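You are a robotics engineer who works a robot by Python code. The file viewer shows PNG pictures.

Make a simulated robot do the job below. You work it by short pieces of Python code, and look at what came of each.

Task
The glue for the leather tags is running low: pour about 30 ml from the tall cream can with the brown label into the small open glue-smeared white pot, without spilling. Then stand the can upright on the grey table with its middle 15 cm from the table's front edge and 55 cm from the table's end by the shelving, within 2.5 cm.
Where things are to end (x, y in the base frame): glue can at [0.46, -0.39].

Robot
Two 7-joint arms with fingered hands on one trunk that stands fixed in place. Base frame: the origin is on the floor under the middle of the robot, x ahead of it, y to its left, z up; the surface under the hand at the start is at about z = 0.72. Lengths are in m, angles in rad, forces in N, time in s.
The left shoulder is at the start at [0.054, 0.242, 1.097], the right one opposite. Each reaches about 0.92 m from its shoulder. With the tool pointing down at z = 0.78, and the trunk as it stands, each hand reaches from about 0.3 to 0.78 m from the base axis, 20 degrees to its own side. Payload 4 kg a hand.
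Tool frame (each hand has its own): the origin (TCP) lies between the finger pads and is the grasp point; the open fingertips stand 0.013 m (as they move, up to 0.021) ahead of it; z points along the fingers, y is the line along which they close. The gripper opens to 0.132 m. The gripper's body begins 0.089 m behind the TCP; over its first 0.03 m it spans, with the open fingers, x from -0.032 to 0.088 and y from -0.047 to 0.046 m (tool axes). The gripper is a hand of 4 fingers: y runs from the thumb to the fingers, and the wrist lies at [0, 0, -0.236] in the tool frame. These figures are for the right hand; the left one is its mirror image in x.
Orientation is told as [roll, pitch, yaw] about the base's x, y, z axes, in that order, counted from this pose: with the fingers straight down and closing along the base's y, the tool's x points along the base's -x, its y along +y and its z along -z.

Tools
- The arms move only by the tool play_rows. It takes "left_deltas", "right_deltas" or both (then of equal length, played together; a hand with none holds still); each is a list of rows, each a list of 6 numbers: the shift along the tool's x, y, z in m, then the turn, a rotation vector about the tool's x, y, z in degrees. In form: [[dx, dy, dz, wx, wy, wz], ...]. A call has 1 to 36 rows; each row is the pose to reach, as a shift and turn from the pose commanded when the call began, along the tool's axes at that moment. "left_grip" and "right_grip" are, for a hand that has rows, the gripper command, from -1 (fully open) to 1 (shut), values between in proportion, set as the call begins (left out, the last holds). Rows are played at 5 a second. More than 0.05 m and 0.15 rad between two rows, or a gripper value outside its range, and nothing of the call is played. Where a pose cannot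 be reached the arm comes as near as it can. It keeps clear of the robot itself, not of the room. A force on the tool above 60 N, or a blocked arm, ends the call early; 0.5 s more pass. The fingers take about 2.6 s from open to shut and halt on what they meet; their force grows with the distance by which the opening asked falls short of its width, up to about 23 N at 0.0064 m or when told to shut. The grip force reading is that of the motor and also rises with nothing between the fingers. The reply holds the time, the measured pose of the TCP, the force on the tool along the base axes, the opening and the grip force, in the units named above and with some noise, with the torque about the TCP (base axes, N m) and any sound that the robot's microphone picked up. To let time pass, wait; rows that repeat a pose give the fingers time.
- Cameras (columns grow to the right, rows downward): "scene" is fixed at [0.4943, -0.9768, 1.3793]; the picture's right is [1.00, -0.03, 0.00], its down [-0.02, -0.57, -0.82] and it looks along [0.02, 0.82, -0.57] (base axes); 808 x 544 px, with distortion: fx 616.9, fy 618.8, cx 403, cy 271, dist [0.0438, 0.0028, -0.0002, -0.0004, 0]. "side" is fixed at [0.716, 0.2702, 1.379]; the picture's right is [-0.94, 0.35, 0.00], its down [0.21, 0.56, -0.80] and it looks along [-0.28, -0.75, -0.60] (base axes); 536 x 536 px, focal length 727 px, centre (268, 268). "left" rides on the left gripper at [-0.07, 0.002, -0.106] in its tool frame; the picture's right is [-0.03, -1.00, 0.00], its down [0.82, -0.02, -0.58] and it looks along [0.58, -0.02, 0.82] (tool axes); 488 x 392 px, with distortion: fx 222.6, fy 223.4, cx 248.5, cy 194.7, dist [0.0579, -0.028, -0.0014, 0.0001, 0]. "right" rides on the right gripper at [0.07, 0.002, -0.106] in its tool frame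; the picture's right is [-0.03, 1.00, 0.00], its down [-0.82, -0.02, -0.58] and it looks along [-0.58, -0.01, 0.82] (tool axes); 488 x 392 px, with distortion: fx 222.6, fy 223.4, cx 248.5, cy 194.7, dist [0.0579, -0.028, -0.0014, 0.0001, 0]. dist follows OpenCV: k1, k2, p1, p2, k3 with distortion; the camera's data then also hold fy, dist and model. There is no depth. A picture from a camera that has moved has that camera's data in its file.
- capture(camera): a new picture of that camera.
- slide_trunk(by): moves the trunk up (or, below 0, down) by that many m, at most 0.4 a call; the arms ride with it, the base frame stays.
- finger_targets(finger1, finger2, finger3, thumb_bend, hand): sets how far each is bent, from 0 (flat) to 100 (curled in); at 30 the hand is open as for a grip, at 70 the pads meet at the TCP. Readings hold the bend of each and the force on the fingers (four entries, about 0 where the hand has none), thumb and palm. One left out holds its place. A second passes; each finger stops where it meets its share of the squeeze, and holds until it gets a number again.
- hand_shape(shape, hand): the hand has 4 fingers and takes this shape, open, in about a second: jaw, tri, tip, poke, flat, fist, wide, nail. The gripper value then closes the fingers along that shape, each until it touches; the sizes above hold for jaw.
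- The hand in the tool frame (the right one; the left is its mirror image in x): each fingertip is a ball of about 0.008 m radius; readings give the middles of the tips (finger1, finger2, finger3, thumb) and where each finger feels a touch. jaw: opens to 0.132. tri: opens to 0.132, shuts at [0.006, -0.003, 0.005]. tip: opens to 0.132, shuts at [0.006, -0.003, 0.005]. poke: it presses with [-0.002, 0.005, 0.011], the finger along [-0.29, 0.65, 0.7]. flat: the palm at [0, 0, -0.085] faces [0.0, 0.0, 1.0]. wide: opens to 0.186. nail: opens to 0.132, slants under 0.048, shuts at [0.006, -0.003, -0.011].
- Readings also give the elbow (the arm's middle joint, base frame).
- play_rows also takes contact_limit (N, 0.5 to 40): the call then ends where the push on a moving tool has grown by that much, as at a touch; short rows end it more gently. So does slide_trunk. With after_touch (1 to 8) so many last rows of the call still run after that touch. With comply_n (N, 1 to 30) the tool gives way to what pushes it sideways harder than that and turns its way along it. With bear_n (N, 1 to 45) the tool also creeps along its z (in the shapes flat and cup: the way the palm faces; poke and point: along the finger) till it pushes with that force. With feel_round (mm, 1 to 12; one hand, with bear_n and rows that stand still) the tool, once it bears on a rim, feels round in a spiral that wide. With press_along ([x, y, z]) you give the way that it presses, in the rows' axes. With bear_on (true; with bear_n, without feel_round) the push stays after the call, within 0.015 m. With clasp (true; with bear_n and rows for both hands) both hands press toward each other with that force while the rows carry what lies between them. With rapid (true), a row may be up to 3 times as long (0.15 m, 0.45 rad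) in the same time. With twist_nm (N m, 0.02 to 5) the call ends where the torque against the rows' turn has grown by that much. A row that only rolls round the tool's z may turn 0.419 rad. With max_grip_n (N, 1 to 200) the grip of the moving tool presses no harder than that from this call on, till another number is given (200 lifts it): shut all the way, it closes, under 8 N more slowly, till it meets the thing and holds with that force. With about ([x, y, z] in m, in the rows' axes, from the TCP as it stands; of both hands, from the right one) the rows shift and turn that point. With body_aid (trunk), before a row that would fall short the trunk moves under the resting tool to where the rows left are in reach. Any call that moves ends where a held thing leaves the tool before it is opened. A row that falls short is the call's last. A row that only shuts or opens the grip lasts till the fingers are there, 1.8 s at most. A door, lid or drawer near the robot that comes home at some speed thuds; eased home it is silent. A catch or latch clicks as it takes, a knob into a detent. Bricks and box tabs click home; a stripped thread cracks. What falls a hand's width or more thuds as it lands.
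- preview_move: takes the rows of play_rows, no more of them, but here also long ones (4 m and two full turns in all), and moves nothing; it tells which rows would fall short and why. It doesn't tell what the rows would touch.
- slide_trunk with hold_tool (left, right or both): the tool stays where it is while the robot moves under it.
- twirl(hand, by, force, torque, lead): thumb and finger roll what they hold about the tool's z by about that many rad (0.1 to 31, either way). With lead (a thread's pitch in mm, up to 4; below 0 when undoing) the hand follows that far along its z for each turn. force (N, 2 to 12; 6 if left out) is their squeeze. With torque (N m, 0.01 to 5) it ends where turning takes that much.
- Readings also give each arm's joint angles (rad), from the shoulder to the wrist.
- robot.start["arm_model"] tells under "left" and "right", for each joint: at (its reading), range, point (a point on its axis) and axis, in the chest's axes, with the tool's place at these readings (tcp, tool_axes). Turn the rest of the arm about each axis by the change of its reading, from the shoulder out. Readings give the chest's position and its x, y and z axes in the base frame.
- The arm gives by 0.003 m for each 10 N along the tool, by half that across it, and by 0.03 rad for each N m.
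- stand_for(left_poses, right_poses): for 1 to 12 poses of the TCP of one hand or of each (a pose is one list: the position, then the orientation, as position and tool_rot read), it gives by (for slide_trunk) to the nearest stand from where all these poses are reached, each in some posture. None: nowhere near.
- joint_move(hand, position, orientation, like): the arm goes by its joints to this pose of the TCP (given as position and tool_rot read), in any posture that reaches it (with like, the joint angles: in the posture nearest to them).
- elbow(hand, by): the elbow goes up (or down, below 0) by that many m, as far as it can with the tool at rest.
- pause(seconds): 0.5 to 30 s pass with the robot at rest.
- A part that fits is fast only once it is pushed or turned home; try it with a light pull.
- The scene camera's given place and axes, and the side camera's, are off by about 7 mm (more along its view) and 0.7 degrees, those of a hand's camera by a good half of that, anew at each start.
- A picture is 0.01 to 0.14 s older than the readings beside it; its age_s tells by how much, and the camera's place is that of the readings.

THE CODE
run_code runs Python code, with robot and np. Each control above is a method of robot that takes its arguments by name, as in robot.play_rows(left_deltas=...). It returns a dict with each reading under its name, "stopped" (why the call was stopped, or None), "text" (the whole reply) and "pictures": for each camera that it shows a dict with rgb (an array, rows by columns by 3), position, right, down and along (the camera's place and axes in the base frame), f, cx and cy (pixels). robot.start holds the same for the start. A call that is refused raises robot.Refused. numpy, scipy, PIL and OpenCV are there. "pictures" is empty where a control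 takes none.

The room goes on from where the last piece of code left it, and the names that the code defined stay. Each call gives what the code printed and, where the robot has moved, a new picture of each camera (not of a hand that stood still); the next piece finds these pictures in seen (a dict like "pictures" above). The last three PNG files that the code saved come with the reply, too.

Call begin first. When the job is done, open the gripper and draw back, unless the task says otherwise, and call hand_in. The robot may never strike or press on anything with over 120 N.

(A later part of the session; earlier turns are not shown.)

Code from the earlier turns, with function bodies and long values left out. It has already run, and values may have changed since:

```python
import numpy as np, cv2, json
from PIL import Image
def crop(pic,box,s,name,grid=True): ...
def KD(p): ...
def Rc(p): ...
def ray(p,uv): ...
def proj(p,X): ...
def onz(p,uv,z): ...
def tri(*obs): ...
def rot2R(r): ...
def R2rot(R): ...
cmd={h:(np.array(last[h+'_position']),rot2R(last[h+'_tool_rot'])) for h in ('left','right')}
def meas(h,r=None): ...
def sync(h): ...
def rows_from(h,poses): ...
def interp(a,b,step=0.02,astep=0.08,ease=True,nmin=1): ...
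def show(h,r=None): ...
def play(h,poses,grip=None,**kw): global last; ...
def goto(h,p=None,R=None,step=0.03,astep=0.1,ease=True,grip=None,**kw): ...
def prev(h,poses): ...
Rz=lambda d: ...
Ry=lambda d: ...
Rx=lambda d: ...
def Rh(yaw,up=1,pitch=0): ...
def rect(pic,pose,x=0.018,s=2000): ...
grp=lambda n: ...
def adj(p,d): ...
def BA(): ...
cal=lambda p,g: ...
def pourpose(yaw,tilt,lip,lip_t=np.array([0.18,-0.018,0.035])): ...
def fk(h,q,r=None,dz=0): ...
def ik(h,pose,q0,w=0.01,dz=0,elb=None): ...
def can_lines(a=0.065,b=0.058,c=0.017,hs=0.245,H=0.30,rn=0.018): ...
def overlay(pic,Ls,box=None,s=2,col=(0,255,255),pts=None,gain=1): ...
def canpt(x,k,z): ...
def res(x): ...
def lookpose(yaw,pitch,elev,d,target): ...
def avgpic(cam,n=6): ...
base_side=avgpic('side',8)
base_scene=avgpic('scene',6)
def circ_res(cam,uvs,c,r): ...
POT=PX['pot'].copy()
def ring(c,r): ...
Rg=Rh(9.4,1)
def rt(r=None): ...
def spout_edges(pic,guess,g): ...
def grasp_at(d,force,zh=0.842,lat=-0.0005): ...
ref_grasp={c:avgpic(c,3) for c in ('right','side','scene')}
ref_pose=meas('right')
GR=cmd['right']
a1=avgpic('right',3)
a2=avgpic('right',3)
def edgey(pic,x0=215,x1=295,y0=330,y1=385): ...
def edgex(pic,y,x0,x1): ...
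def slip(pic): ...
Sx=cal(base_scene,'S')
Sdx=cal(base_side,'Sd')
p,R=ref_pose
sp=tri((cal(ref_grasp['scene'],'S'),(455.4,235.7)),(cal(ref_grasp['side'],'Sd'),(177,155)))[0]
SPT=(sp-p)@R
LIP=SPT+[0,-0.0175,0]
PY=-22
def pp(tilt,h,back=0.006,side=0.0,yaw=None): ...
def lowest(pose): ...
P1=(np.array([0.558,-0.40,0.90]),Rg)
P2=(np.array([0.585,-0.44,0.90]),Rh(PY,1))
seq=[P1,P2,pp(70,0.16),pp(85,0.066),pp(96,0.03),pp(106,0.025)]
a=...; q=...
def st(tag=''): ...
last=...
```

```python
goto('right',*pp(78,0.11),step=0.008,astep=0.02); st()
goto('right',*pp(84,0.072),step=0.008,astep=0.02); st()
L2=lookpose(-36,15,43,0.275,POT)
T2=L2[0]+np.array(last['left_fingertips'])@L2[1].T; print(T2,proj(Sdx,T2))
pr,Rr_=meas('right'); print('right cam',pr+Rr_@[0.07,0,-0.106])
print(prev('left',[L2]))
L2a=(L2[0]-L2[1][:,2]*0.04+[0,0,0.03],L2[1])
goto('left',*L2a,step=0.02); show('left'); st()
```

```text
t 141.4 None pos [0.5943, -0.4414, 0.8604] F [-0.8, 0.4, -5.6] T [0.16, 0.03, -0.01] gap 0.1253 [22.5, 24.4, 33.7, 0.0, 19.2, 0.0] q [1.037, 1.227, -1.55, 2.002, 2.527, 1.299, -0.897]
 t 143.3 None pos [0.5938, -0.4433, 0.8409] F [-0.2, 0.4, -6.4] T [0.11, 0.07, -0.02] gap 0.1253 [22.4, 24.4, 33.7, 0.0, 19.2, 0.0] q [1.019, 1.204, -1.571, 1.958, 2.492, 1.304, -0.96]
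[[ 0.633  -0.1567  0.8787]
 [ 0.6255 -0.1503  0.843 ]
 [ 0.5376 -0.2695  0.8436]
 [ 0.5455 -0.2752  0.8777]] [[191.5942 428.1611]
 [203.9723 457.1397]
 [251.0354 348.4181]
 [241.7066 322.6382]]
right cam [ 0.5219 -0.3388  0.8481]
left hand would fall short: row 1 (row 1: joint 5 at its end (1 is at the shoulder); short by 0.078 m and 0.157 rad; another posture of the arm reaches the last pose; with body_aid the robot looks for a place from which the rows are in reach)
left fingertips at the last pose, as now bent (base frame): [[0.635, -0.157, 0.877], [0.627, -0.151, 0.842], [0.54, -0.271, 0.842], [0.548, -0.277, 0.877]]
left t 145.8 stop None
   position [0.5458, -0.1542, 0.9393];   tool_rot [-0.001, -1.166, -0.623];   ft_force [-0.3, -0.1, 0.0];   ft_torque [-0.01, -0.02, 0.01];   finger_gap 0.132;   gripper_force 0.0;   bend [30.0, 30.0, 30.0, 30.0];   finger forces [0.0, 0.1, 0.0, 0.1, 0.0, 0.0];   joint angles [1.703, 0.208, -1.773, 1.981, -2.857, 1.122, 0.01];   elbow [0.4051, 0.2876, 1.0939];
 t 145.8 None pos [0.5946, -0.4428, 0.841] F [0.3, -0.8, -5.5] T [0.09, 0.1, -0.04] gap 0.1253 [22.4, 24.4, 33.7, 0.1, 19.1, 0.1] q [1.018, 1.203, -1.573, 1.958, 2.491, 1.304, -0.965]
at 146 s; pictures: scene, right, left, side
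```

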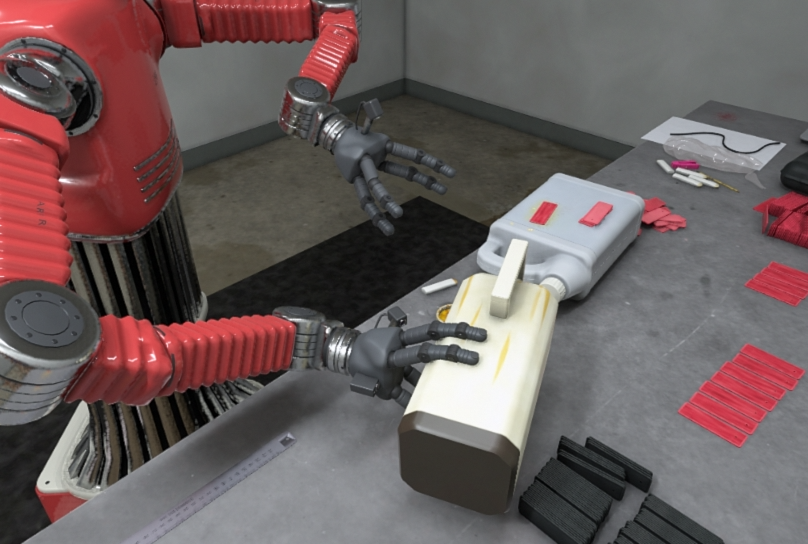

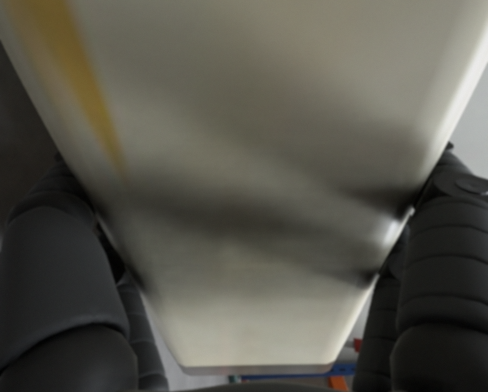

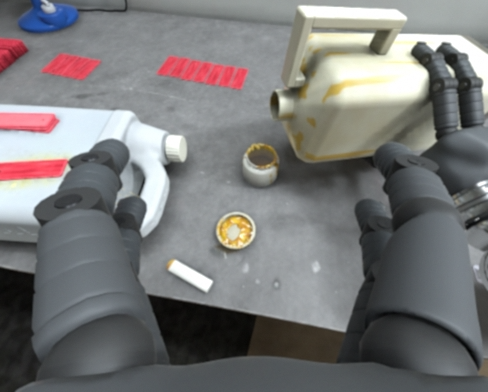

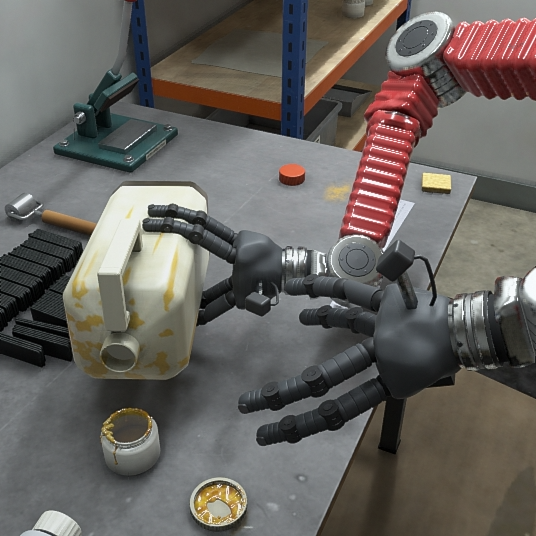

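```python
sync('left')
for yaw,pitch,elev,d in [(-38,35,47,0.25),(-38,40,47,0.25),(-42,35,47,0.25),(-38,45,47,0.25)]:
    L2=lookpose(yaw,pitch,elev,d,POT)
    T2=L2[0]+np.array(last['left_fingertips'])@L2[1].T
    print(yaw,pitch,L2[0],proj(Sdx,T2)[:2].round().tolist(),prev('left',interp(cmd['left'],L2,0.03,0.1)))
```

```text
-38 35 [ 0.5785 -0.2023  0.8343] [[192.0, 455.0], [215.0, 482.0]] every row is in reach
left fingertips at the last pose, as now bent (base frame): [[0.635, -0.152, 0.847], [0.618, -0.14, 0.817], [0.528, -0.257, 0.817], [0.544, -0.269, 0.846]]
-38 40 [ 0.5702 -0.1959  0.8307] [[202.0, 461.0], [227.0, 487.0]] every row is in reach
left fingertips at the last pose, as now bent (base frame): [[0.627, -0.146, 0.842], [0.609, -0.132, 0.814], [0.518, -0.249, 0.814], [0.536, -0.263, 0.841]]
-42 35 [ 0.5839 -0.1956  0.8343] [[183.0, 460.0], [206.0, 488.0]] every row is in reach
left fingertips at the last pose, as now bent (base frame): [[0.643, -0.15, 0.847], [0.628, -0.136, 0.817], [0.529, -0.246, 0.817], [0.545, -0.26, 0.846]]
-38 45 [ 0.5618 -0.1892  0.828 ] [[212.0, 467.0], [240.0, 492.0]] every row is in reach
left fingertips at the last pose, as now bent (base frame): [[0.619, -0.14, 0.837], [0.599, -0.125, 0.812], [0.508, -0.242, 0.812], [0.528, -0.257, 0.837]]
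at 146 s; pictures: scene, side
```

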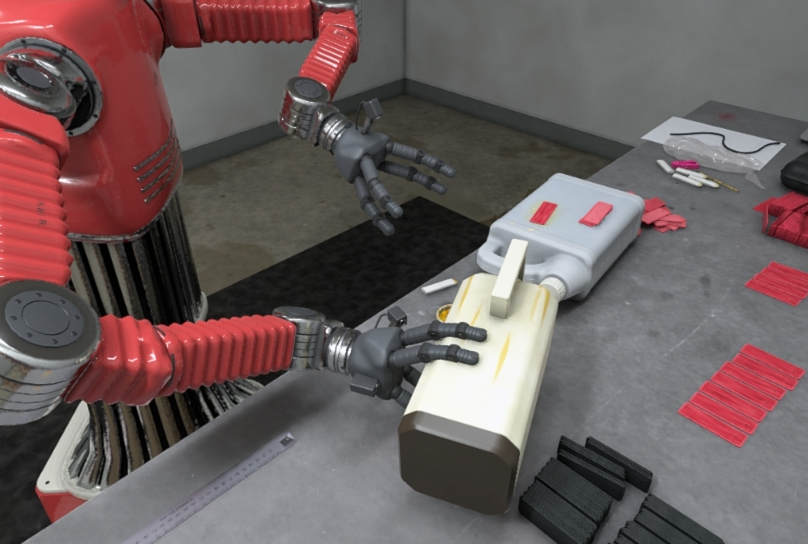

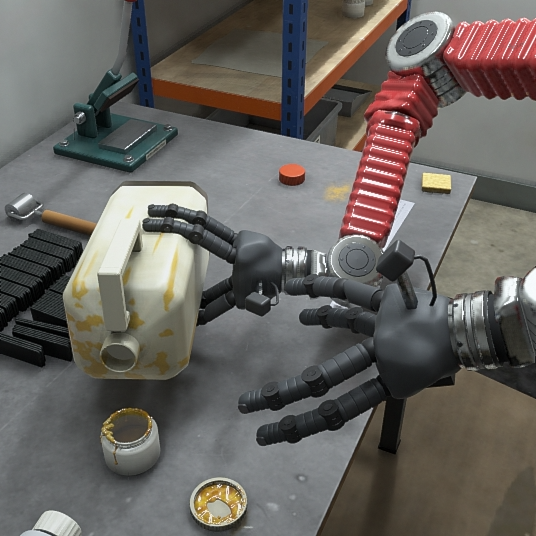

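```python
L2=lookpose(-39,34,47,0.245,POT)
goto('left',*L2,step=0.015,astep=0.05); show('left')
goto('right',*pp(88,0.055),step=0.006,astep=0.015); st()
last=robot.pause(seconds=2); st()
bs=avgpic('side',6); bl=avgpic('left',6)
def spout_ring(pose,r=0.0175):
    p,R=pose; t=np.linspace(0,2*np.pi,41)
    return p+(SPT+np.c_[0*t,r*np.cos(t),r*np.sin(t)])@R.T
pose=meas('right'); lip=pose[0]+pose[1]@LIP; print('lip-pot',lip-POT)
Ls=[spout_ring(pose),ring(POT,0.024),np.array([lip,[lip[0],lip[1],POT[2]]])]
u,v=map(int,proj(cal(bl,'L'),POT)[0]); print(u,v)
BOXL=(u-45,v-80,u+65,v+45); BOXS=(80,340,180,480)
Image.fromarray(overlay(cal(bs,'Sd'),Ls,BOXS,7)).save('a.png')
Image.fromarray(overlay(cal(bl,'L'),Ls,BOXL,8)).save('b.png')
```

```text
left t 148.9 stop None
   position [0.5828, -0.2043, 0.8318];   tool_rot [0.001, -0.984, -0.676];   ft_force [0.1, 0.3, 0.7];   ft_torque [0.0, 0.01, -0.01];   finger_gap 0.132;   gripper_force 0.1;   bend [30.0, 30.0, 30.0, 30.0];   finger forces [0.1, 0.0, 0.0, 0.0, 0.0, 0.0];   joint angles [1.616, 0.031, -1.873, 1.599, -2.716, 0.874, -0.103];   elbow [0.4052, 0.2226, 1.0595];
 t 150.6 None pos [0.5938, -0.4439, 0.8376] F [0.0, -0.5, -5.5] T [0.0, 0.11, 0.0] gap 0.1253 [22.2, 24.3, 33.4, 0.1, 19.1, 0.0] q [1.018, 1.196, -1.581, 1.95, 2.485, 1.307, -1.019]
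 t 152.6 None pos [0.594, -0.4438, 0.8378] F [0.01, -0.02, -5.64] T [-0.01, 0.08, 0.02] gap 0.1253 [22.2, 24.2, 33.6, 0.0, 18.9, 0.0] q [1.018, 1.196, -1.581, 1.95, 2.485, 1.307, -1.019]
lip-pot [-0.0018 -0.0062  0.0575]
247 107
at 153 s; pictures: scene, right, left, side, a.png, b.png
```

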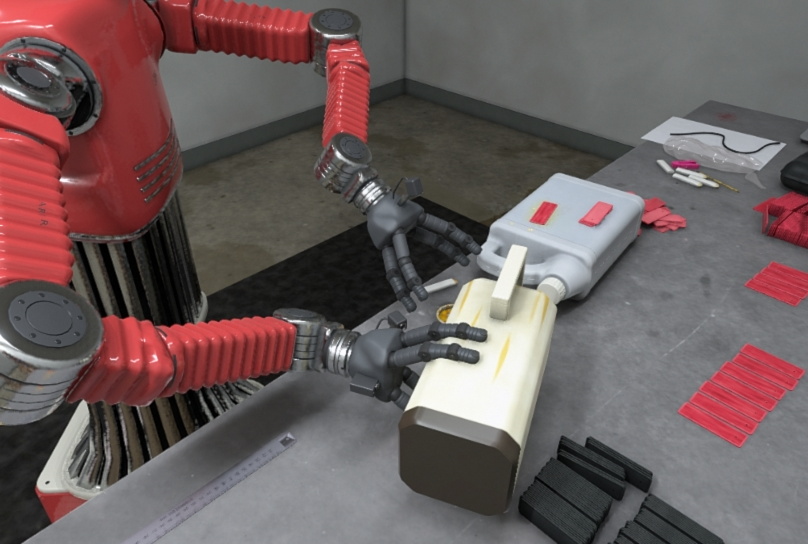

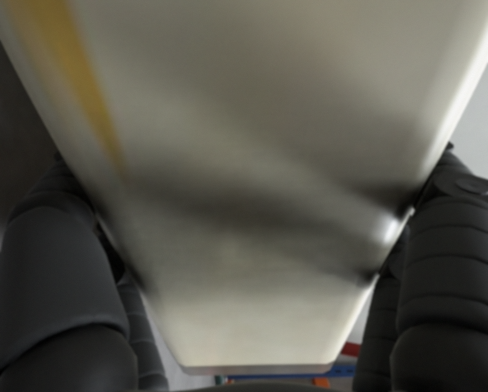

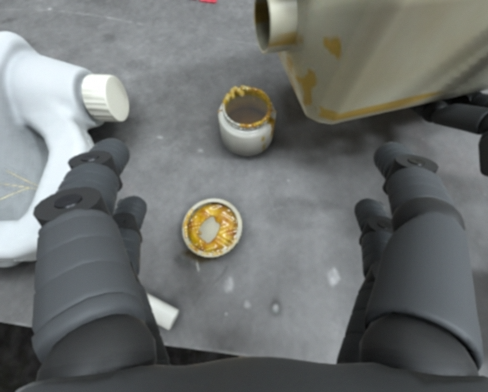

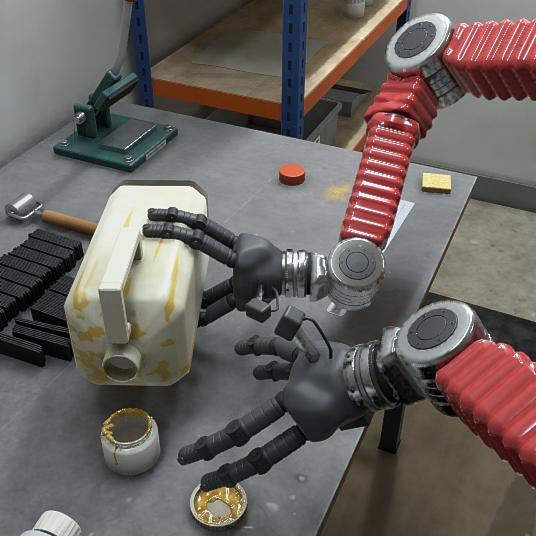

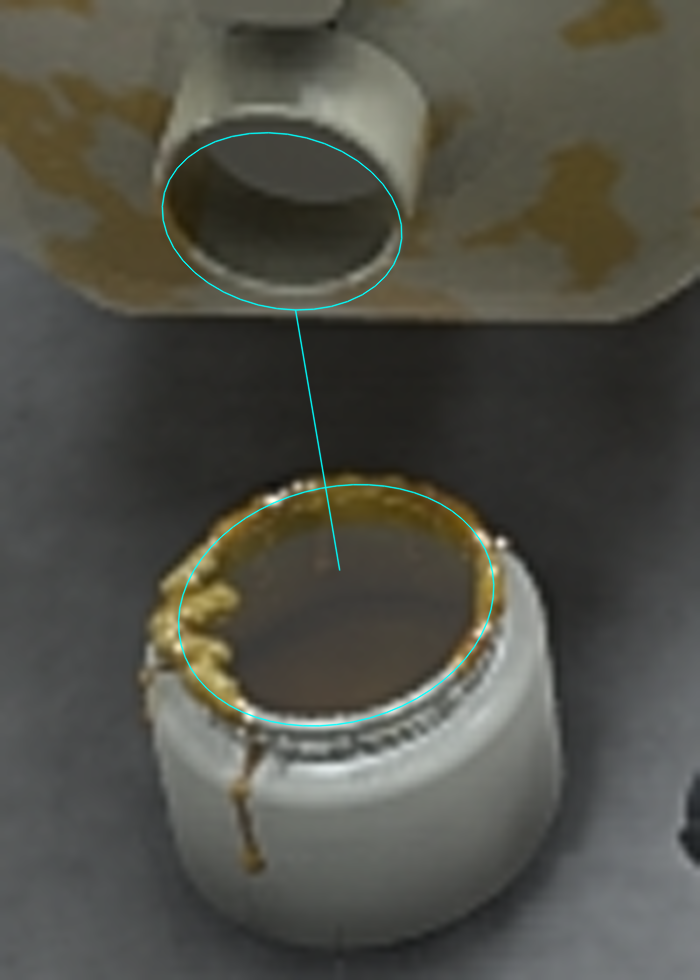

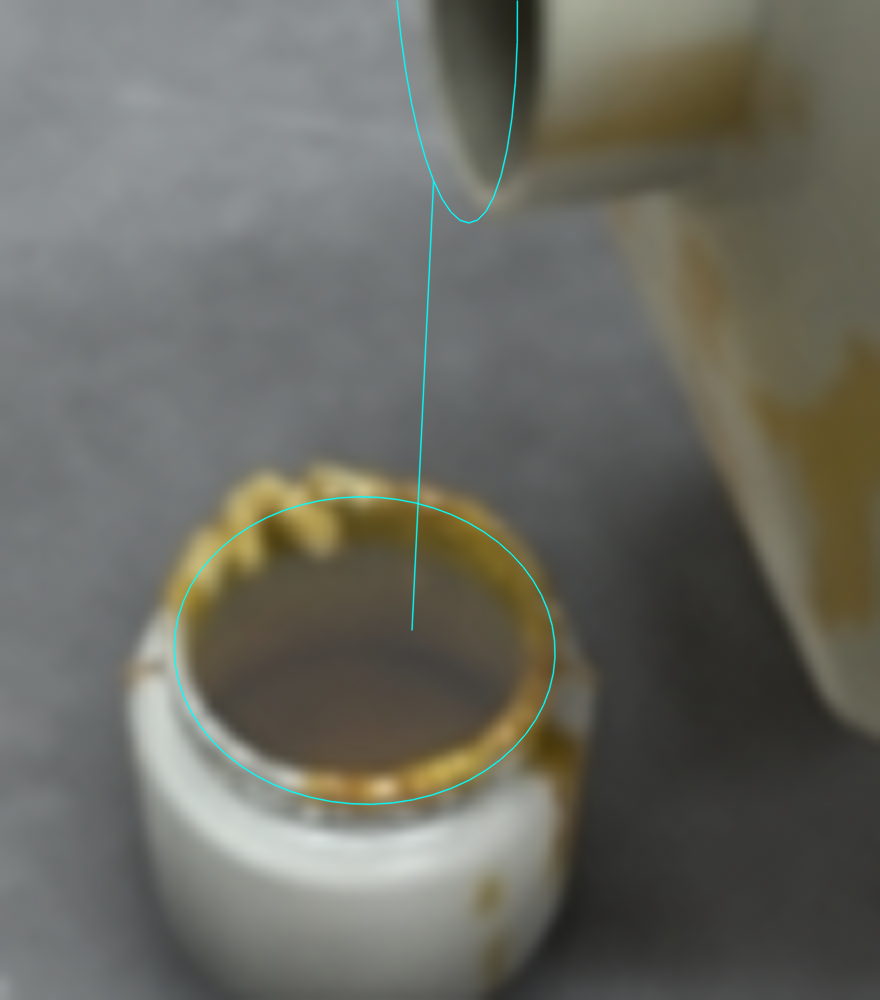

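```python
SPT=SPT+[-0.0033,0,0]; LIP=SPT+[0,-0.0175,0]
hh=lambda t:0.034+max(0,93-t)*0.0034
def pt(t): return pp(t,hh(t),back=0.003)
TILT=88
def tilt_to(t,rate=3.0,hold=0):
    global TILT
    n=max(1,int(np.ceil(abs(t-TILT)/(rate*0.2))))
    ps=[pt(TILT+(t-TILT)*(i+1)/n) for i in range(n)]+[pt(t)]*hold
    play('right',ps); TILT=t
goto('right',*pt(88),step=0.003)
W=[]
for i in range(4):
    last=robot.pause(seconds=15); W.append(last['right_mean force']); print(last['time'],last['right_mean force'],last['right_finger_gap'],last['right_finger forces'])
bs=avgpic('side',8); bl=avgpic('left',8)
print(slip(avgpic('right',2)))
def view(ps,pl,name='a.png',gain=1.5,lines=True):
    pose=meas('right'); lip=pose[0]+pose[1]@LIP
    Ls=[spout_ring(pose),ring(POT,0.024),np.array([lip,[lip[0],lip[1],POT[2]]])] if lines else []
    a=overlay(cal(ps,'Sd'),Ls,(85,355,175,480),7,gain=gain); b=overlay(cal(pl,'L'),Ls,(205,25,295,150),7,gain=gain)
    Image.fromarray(np.hstack([a,b])).save(name)
view(bs,bl)
```

```text
168.8 [-0.02, -0.01, -5.76] 0.1252 [22.2, 24.2, 33.7, 0.0, 18.8, 0.1]
183.8 [0.02, 0.01, -5.8] 0.1252 [21.8, 24.2, 33.2, 0.0, 18.9, 0.0]
198.8 [0.05, 0.07, -5.82] 0.1252 [22.1, 24.1, 33.4, 0.0, 18.7, 0.0]
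213.8 [-0.04, -0.04, -5.81] 0.1252 [21.9, 24.0, 33.2, 0.1, 18.9, 0.0]
[364.65  72.52 110.46]
at 214 s; pictures: scene, right, side, a.png
```

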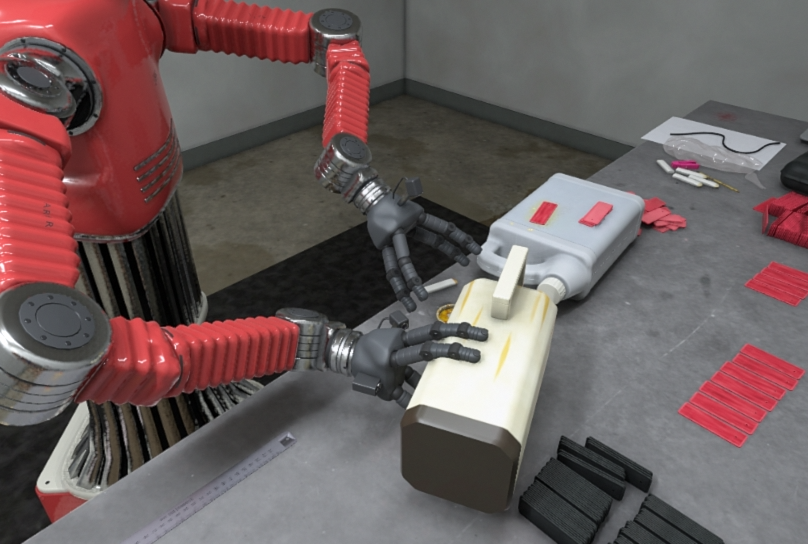

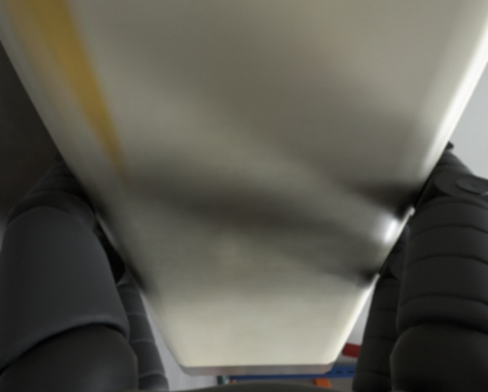

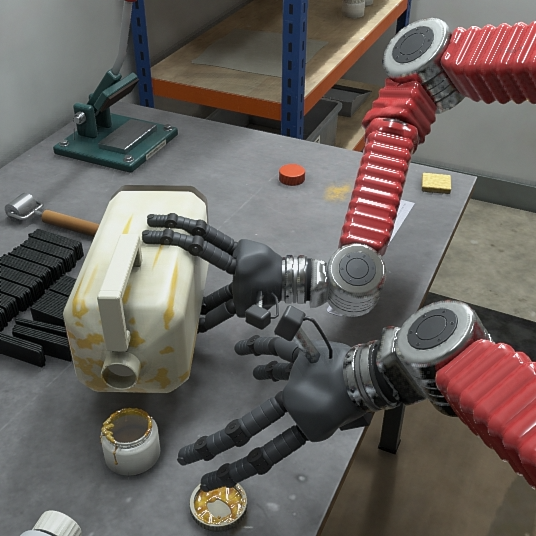

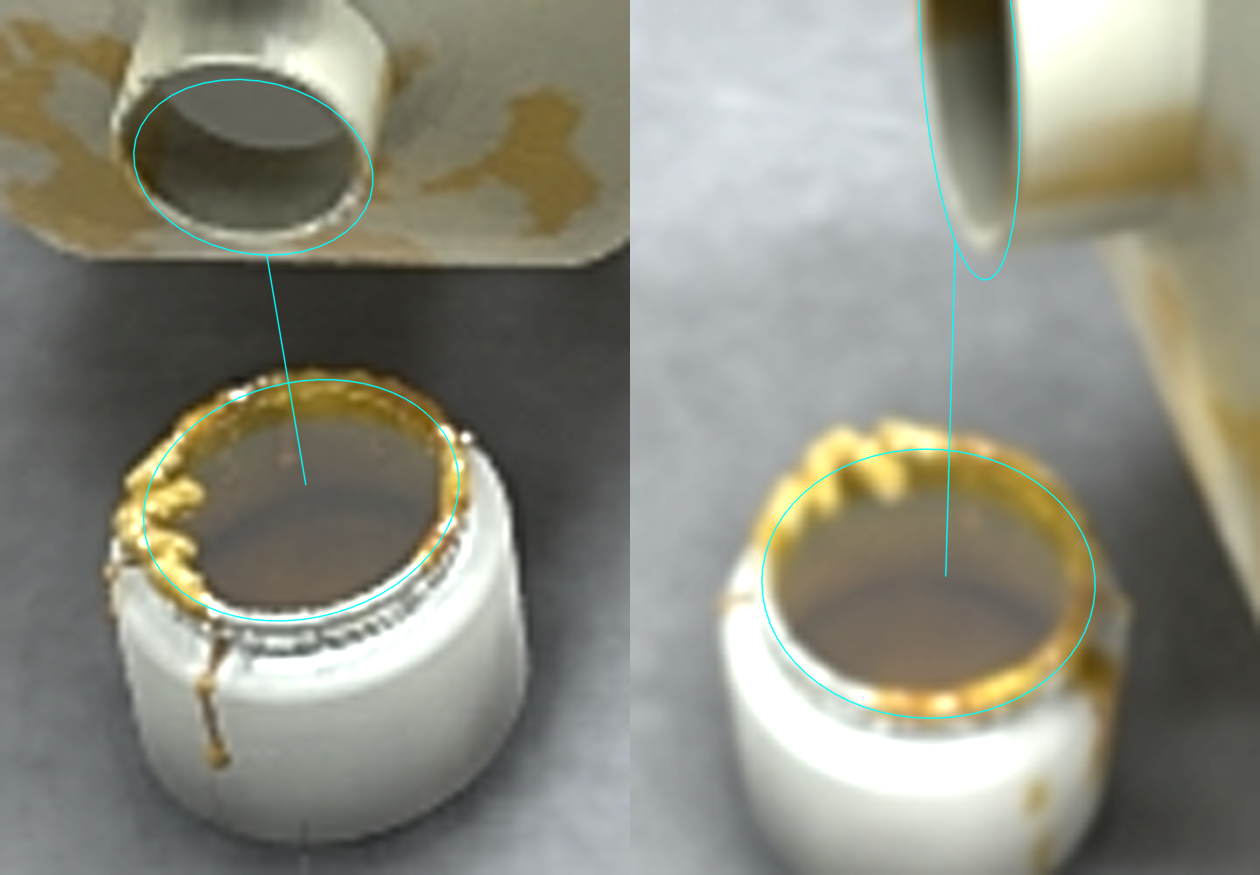

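```python
from scipy.ndimage import map_coordinates, gaussian_filter1d
RI=0.0285
def profile(pic,g,az=28):
    cam=cal(pic,g); d=POT-cam['position']; a0=np.arctan2(d[1],d[0])
    zs=np.arange(-0.040,-0.008,0.0002); an=a0+np.radians(np.linspace(-az,az,25))
    P=np.array([[POT[0]+RI*np.cos(a),POT[1]+RI*np.sin(a),POT[2]+z] for z in zs for a in an])
    uv=proj(cam,P)
    out=np.stack([map_coordinates(pic['rgb'][...,k].astype(float),[uv[:,1],uv[:,0]],order=3).reshape(len(zs),-1).mean(1) for k in range(3)],1)
    return zs,out
def snap(): return robot.capture(camera='side')['pictures']['side'],robot.capture(camera='left')['pictures']['left']
def strip(fr,name='a.png',s=4,gain=1.5):
    top=[];bot=[]
    for tag,ps,pl in fr:
        a=overlay(ps,[],(95,365,165,455),s,gain=gain); b=overlay(pl,[],(215,40,285,135),s,gain=gain)
        cv2.putText(a,tag,(3,14),cv2.FONT_HERSHEY_SIMPLEX,0.5,(0,255,255),1); top.append(a); bot.append(b)
    Image.fromarray(np.vstack([np.hstack(top),np.hstack(bot)])).save(name)
def streamsig(pl):
    g=pl['rgb'][72:80,238:264].astype(float).mean(0).mean(1)
    return float(np.median(g)-g.min()), float((pl['rgb'][72:80,238:264].astype(float).mean(0)@[1,0,-1]).max())
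print(streamsig(bl))
fr=[]
for t in (90,91,92):
    tilt_to(t,hold=3); ps,pl=snap(); fr.append((str(t),ps,pl)); print(t,last['time'],streamsig(pl),last['right_ft_force'])
tilt_to(88,rate=6)
strip(fr,s=5)
```

```text
(8.791666666666657, -3.25)
90 215.3 (8.875, -3.0) [-0.4, 0.4, -5.3]
91 216.4 (12.875, 6.0) [-0.3, 0.0, -5.7]
92 217.5 (17.0, 12.25) [-0.3, -0.1, -4.6]
at 219 s; pictures: scene, side, a.png
```

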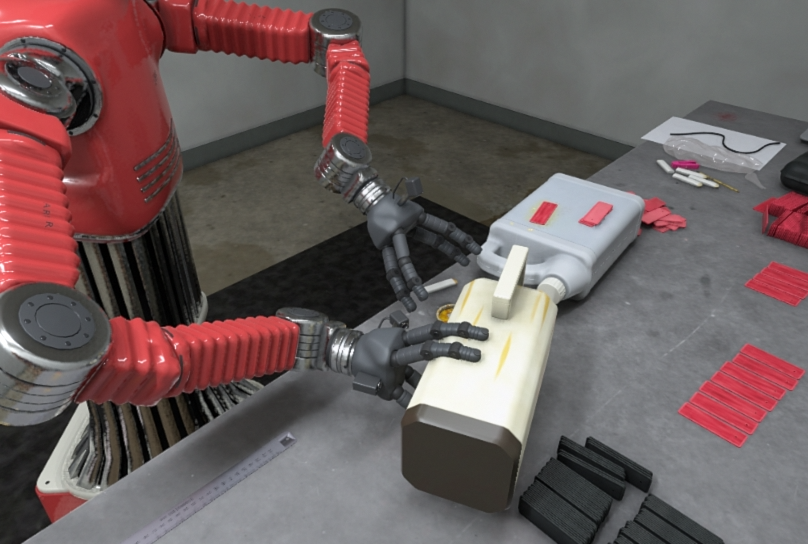

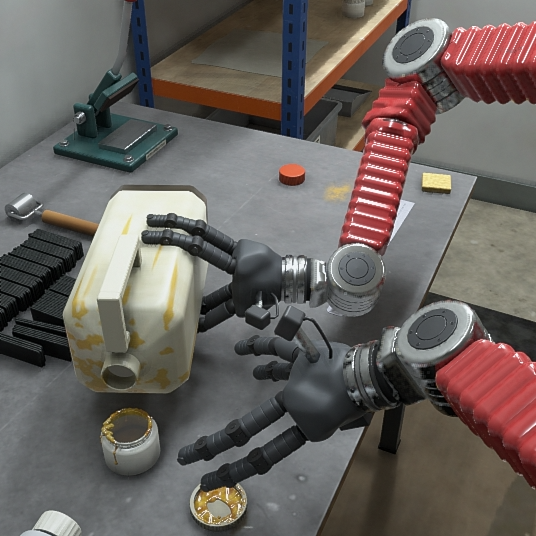

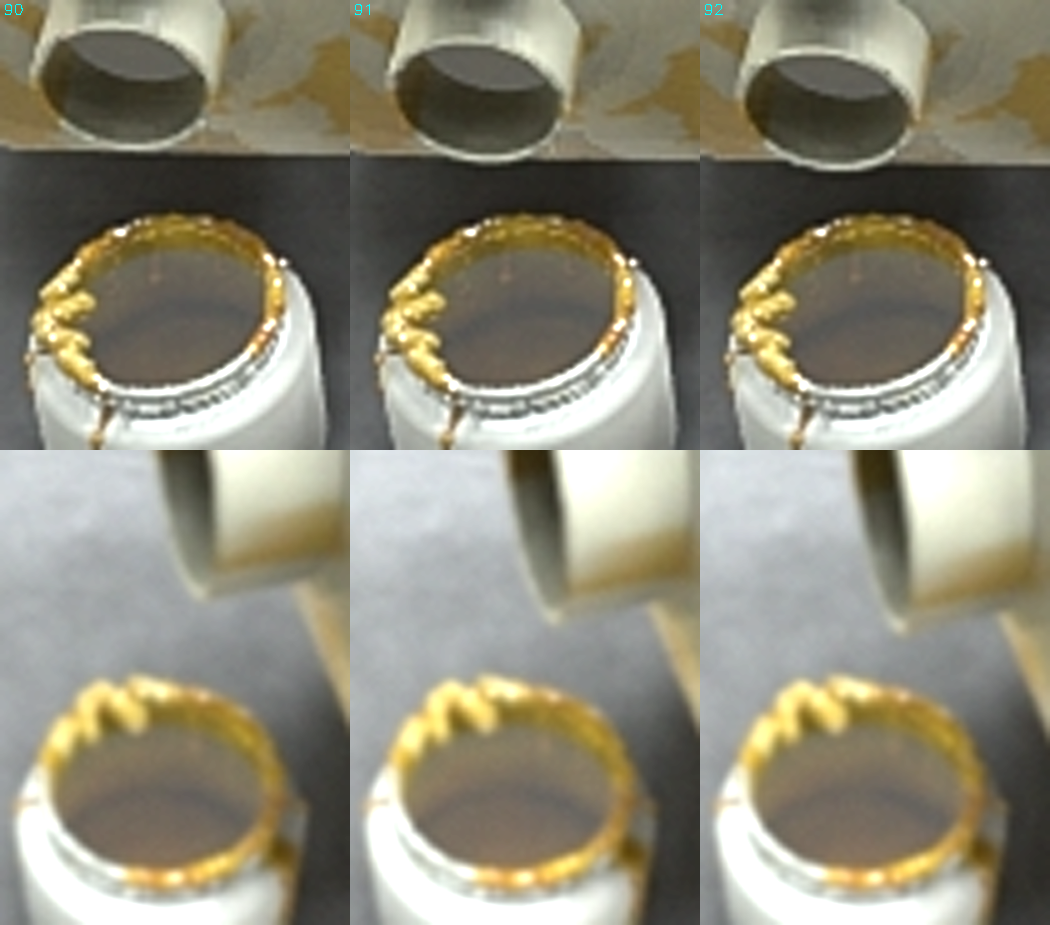

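```python
def dips(ts,hold=3,back=5):
    fr=[]
    tilt_to(ts[0]-1,rate=3,hold=1); ps,pl=snap(); fr.append((str(ts[0]-1),ps,pl))
    for t in ts:
        tilt_to(t,hold=hold); ps,pl=snap(); fr.append((str(t),ps,pl)); print(t,last['time'],last['right_ft_force'],last['right_finger_gap'])
    tilt_to(ts[-1]-back,rate=8); ps,pl=snap(); fr.append(('back',ps,pl))
    strip(fr,s=4 if len(fr)>4 else 5); return fr
fr=dips([93,94])
```

```text
93 221.3 [-0.2, 0.7, -5.8] 0.1252
94 222.6 [0.7, 0.5, -5.8] 0.1252
at 224 s; pictures: scene, side, a.png
```

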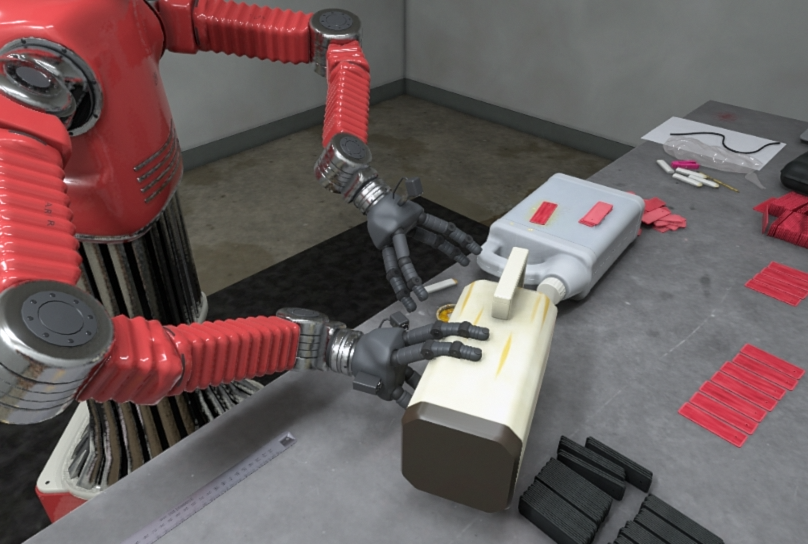

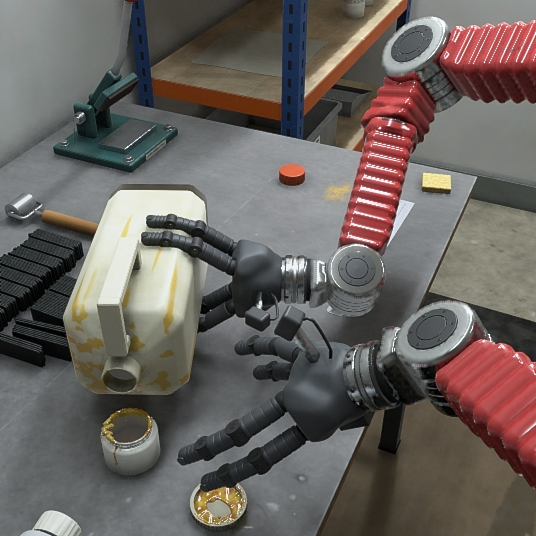

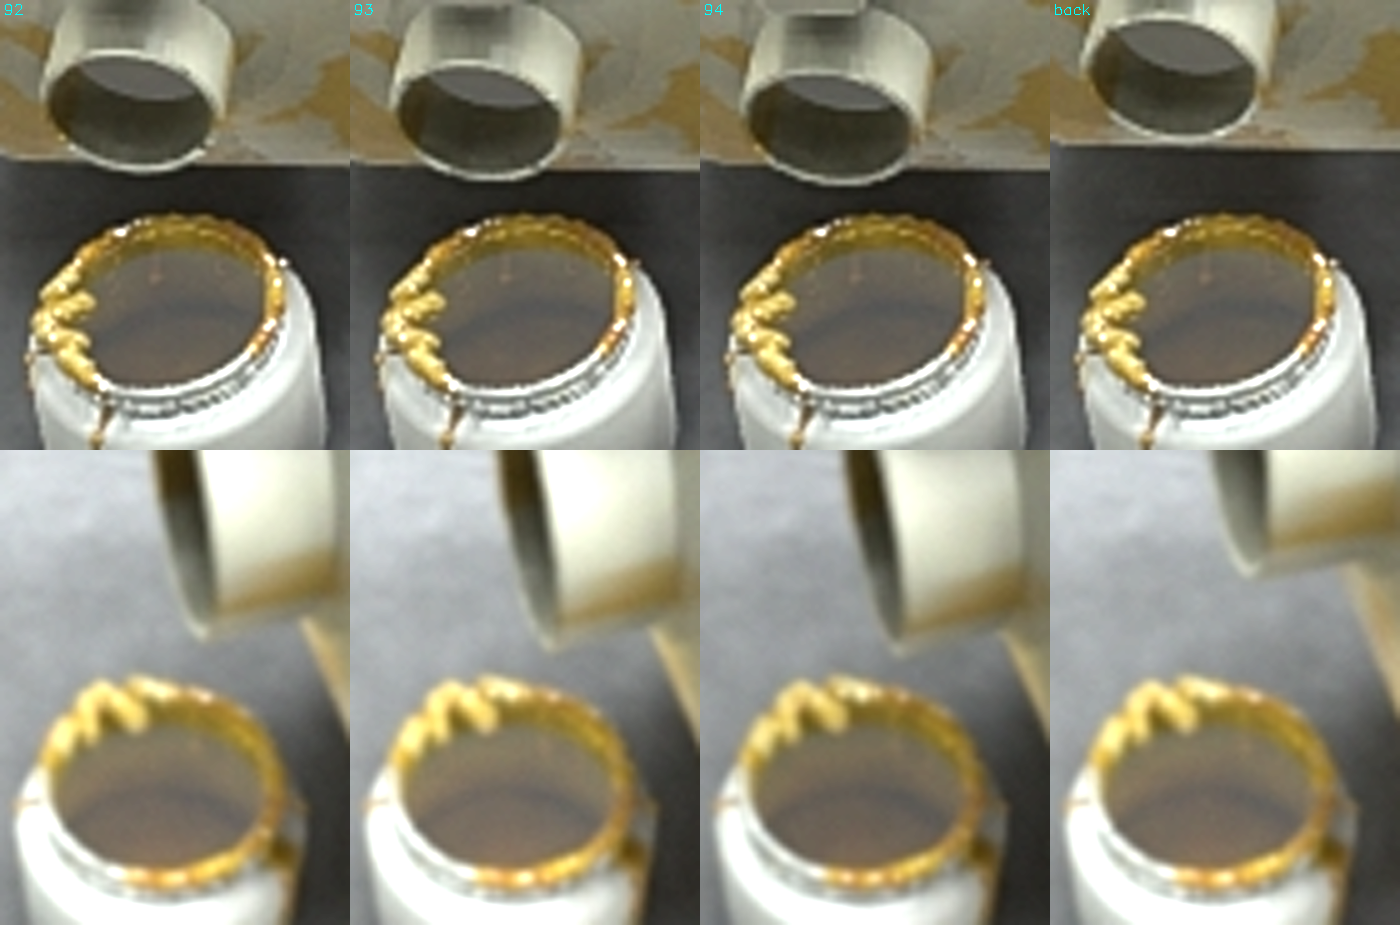

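```python
fr=dips([95,96])
```

```text
95 226.8 [-0.3, -0.4, -5.7] 0.1252
96 227.9 [-0.2, 0.1, -5.8] 0.1252
at 229 s; pictures: scene, side, a.png
```

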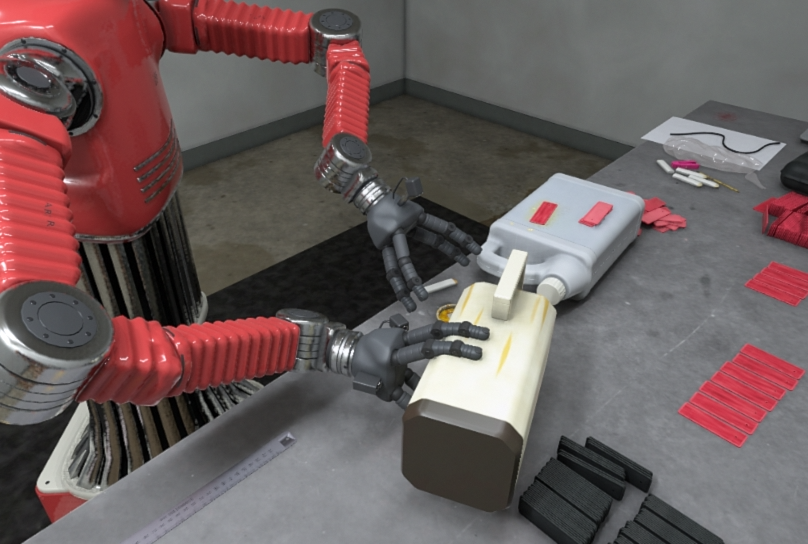

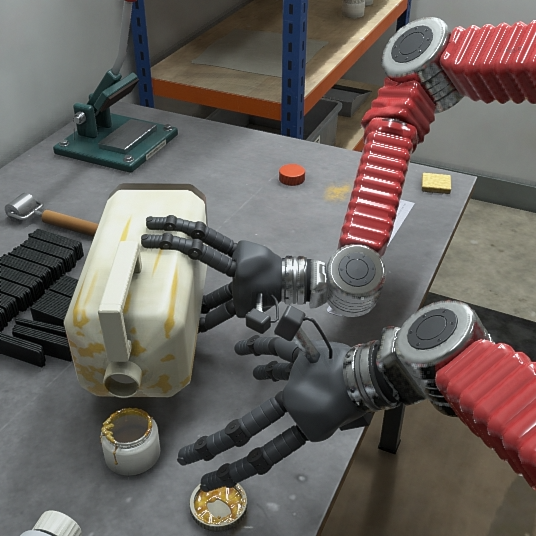

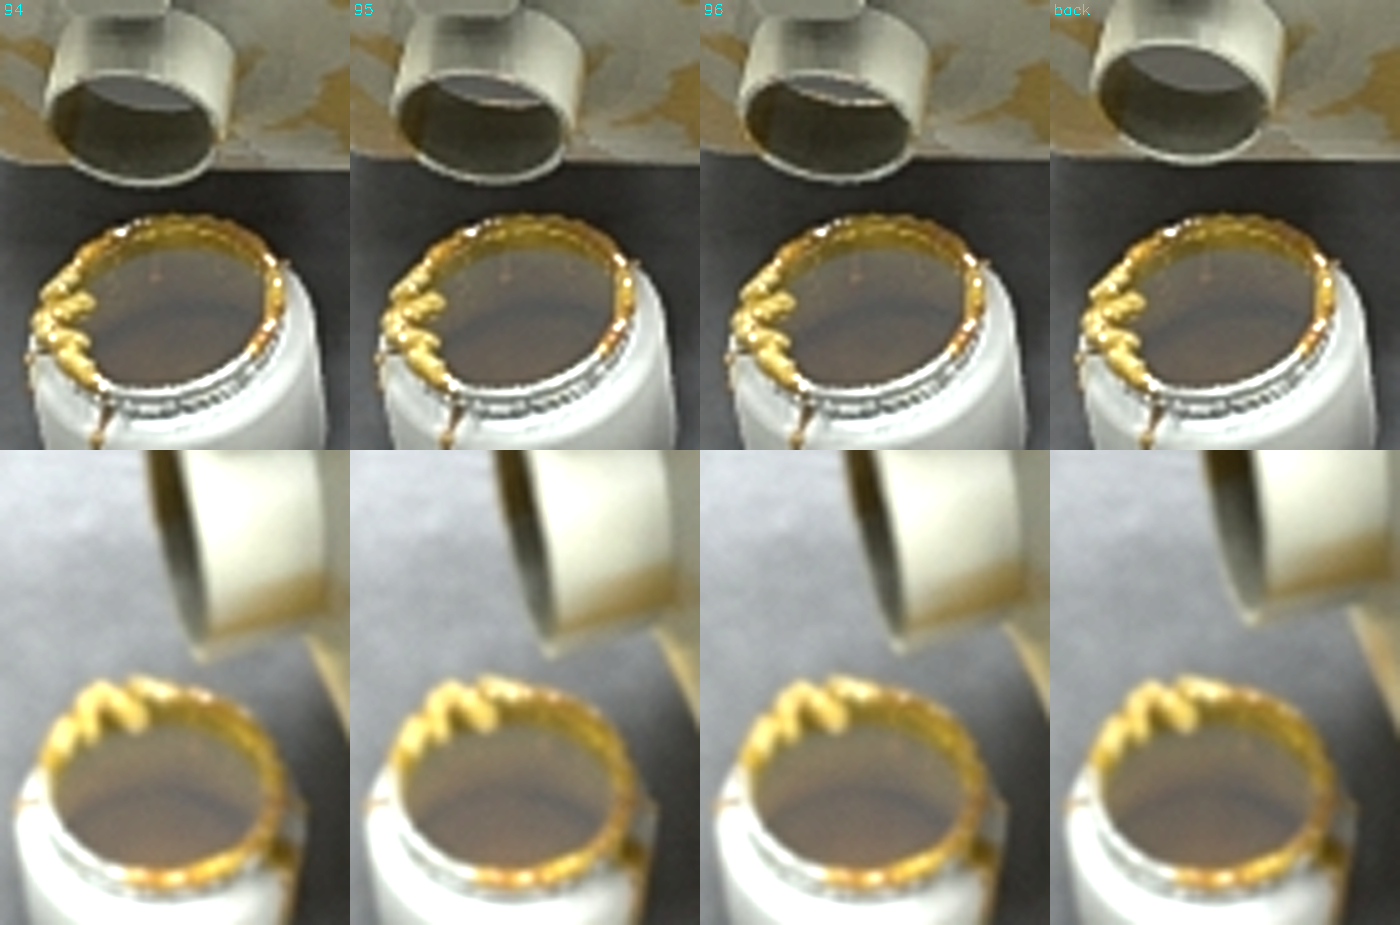

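```python
fr=dips([97,98])
```

```text
97 232.4 [-0.3, 0.1, -5.7] 0.1222
98 234.1 [0.3, -0.5, -6.1] 0.1213
at 237 s; pictures: scene, right, side, a.png
```

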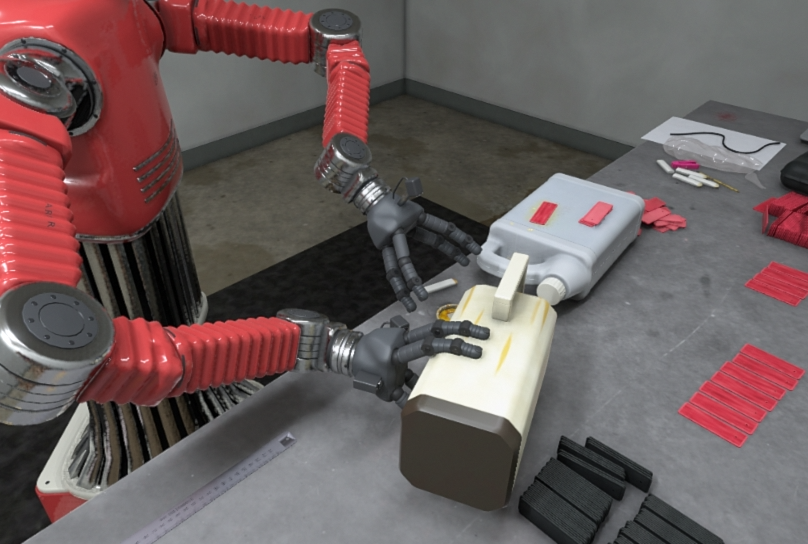

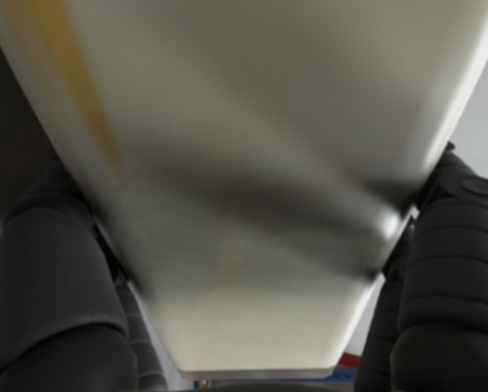

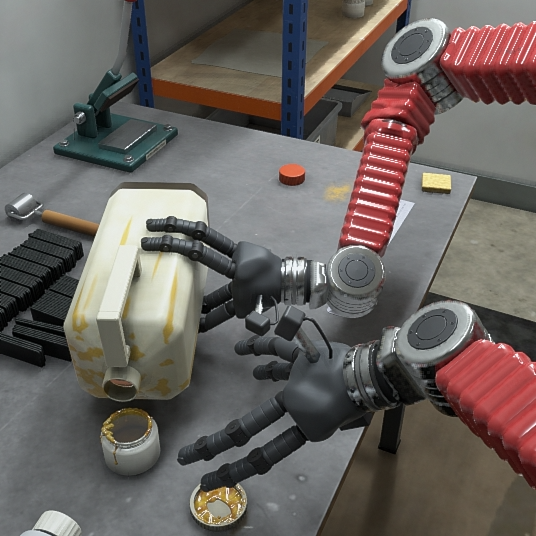

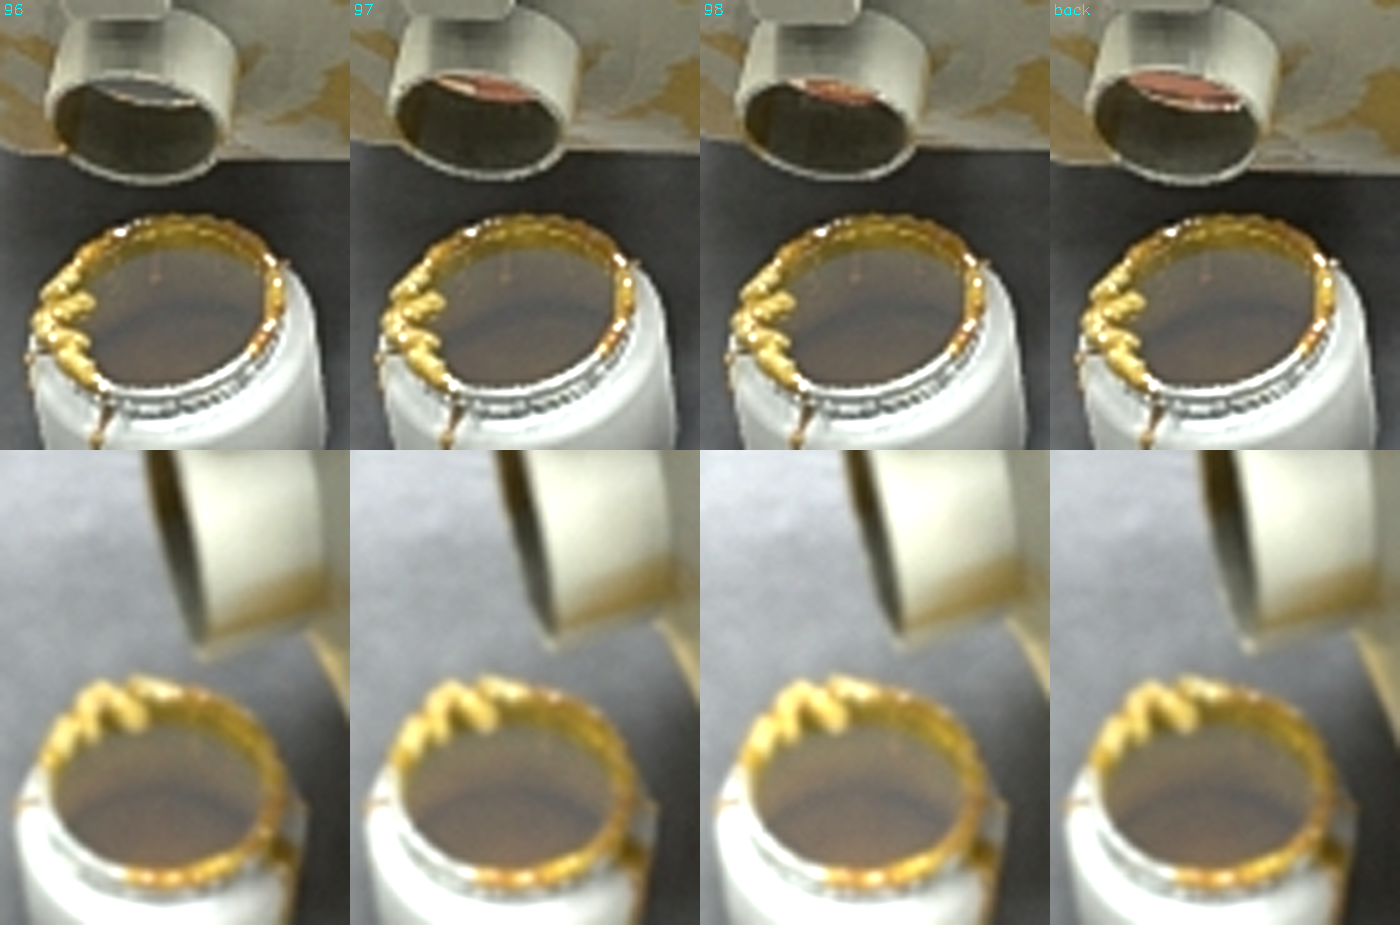

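```python
rt()
last=robot.pause(seconds=3); rt()
a3=avgpic('right',3); print(slip(a3))
ps,pl=avgpic('side',4),avgpic('left',4); view(ps,pl)
Image.fromarray(np.hstack([a2['rgb'],np.clip(a3['rgb']*1.6,0,255).astype(np.uint8)])).save('b.png')
```

```text
time: 236.0
 right_position: [0.5968, -0.4351, 0.8309]
right_tool_rot: [1.573, -0.056, -1.954]
right_ft_force: [0.1, 1.5, -6.1]
right_ft_torque: [-0.15, 0.15, 0.01]
right_finger_gap: 0.1213
right_gripper_force: 23.4
right_shape: wide
right_bend: [34.0, 35.0, 33.0, 33.0]
right_finger forces: [25.1, 25.3, 28.1, 0.0, 28.3, 0.1]
right_fingertips: [[0.017, 0.0676, 0.0059], [-0.0181, 0.066, 0.0053], [-0.0168, -0.0687, 0.0048], [0.0186, -0.0697, 0.0056]]
right_touch: [[0.0187, 0.0616, 0.0013], [-0.0183, 0.0619, 0.002], [-0.0177, -0.0648, -0.002], [0.0185, -0.0658, -0.0069]]
right_joint angles: [1.026, 1.169, -1.597, 1.934, 2.484, 1.319, -1.112]
right_elbow: [0.1815, -0.5567, 0.9924]
right joints allow a turn about the tool's z of: [5.76, -2.094]

time: 241.6
 right_position: [0.5966, -0.4354, 0.8311]
right_tool_rot: [1.571, -0.053, -1.955]
right_ft_force: [-0.5, 0.3, -5.6]
right_mean force: [-0.11, -0.04, -5.85]
right_ft_torque: [-0.14, 0.15, 0.01]
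right_finger_gap: 0.1213
right_gripper_force: 22.9
right_shape: wide
right_bend: [34.0, 35.0, 33.0, 33.0]
right_finger forces: [25.1, 25.4, 28.3, 0.0, 28.3, 0.0]
right_fingertips: [[0.017, 0.0676, 0.0059], [-0.0181, 0.066, 0.0053], [-0.0168, -0.0687, 0.0048], [0.0186, -0.0697, 0.0056]]
right_touch: [[0.0178, 0.0623, 0.0011], [-0.0173, 0.0616, 0.0015], [-0.0177, -0.0649, -0.0022], [0.0193, -0.0648, -0.0068]]
right_joint angles: [1.026, 1.171, -1.597, 1.936, 2.484, 1.318, -1.11]
right_elbow: [0.1846, -0.5534, 0.9905]

[368.9   72.3  108.09]
at 242 s; pictures: scene, side, a.png, b.png
```

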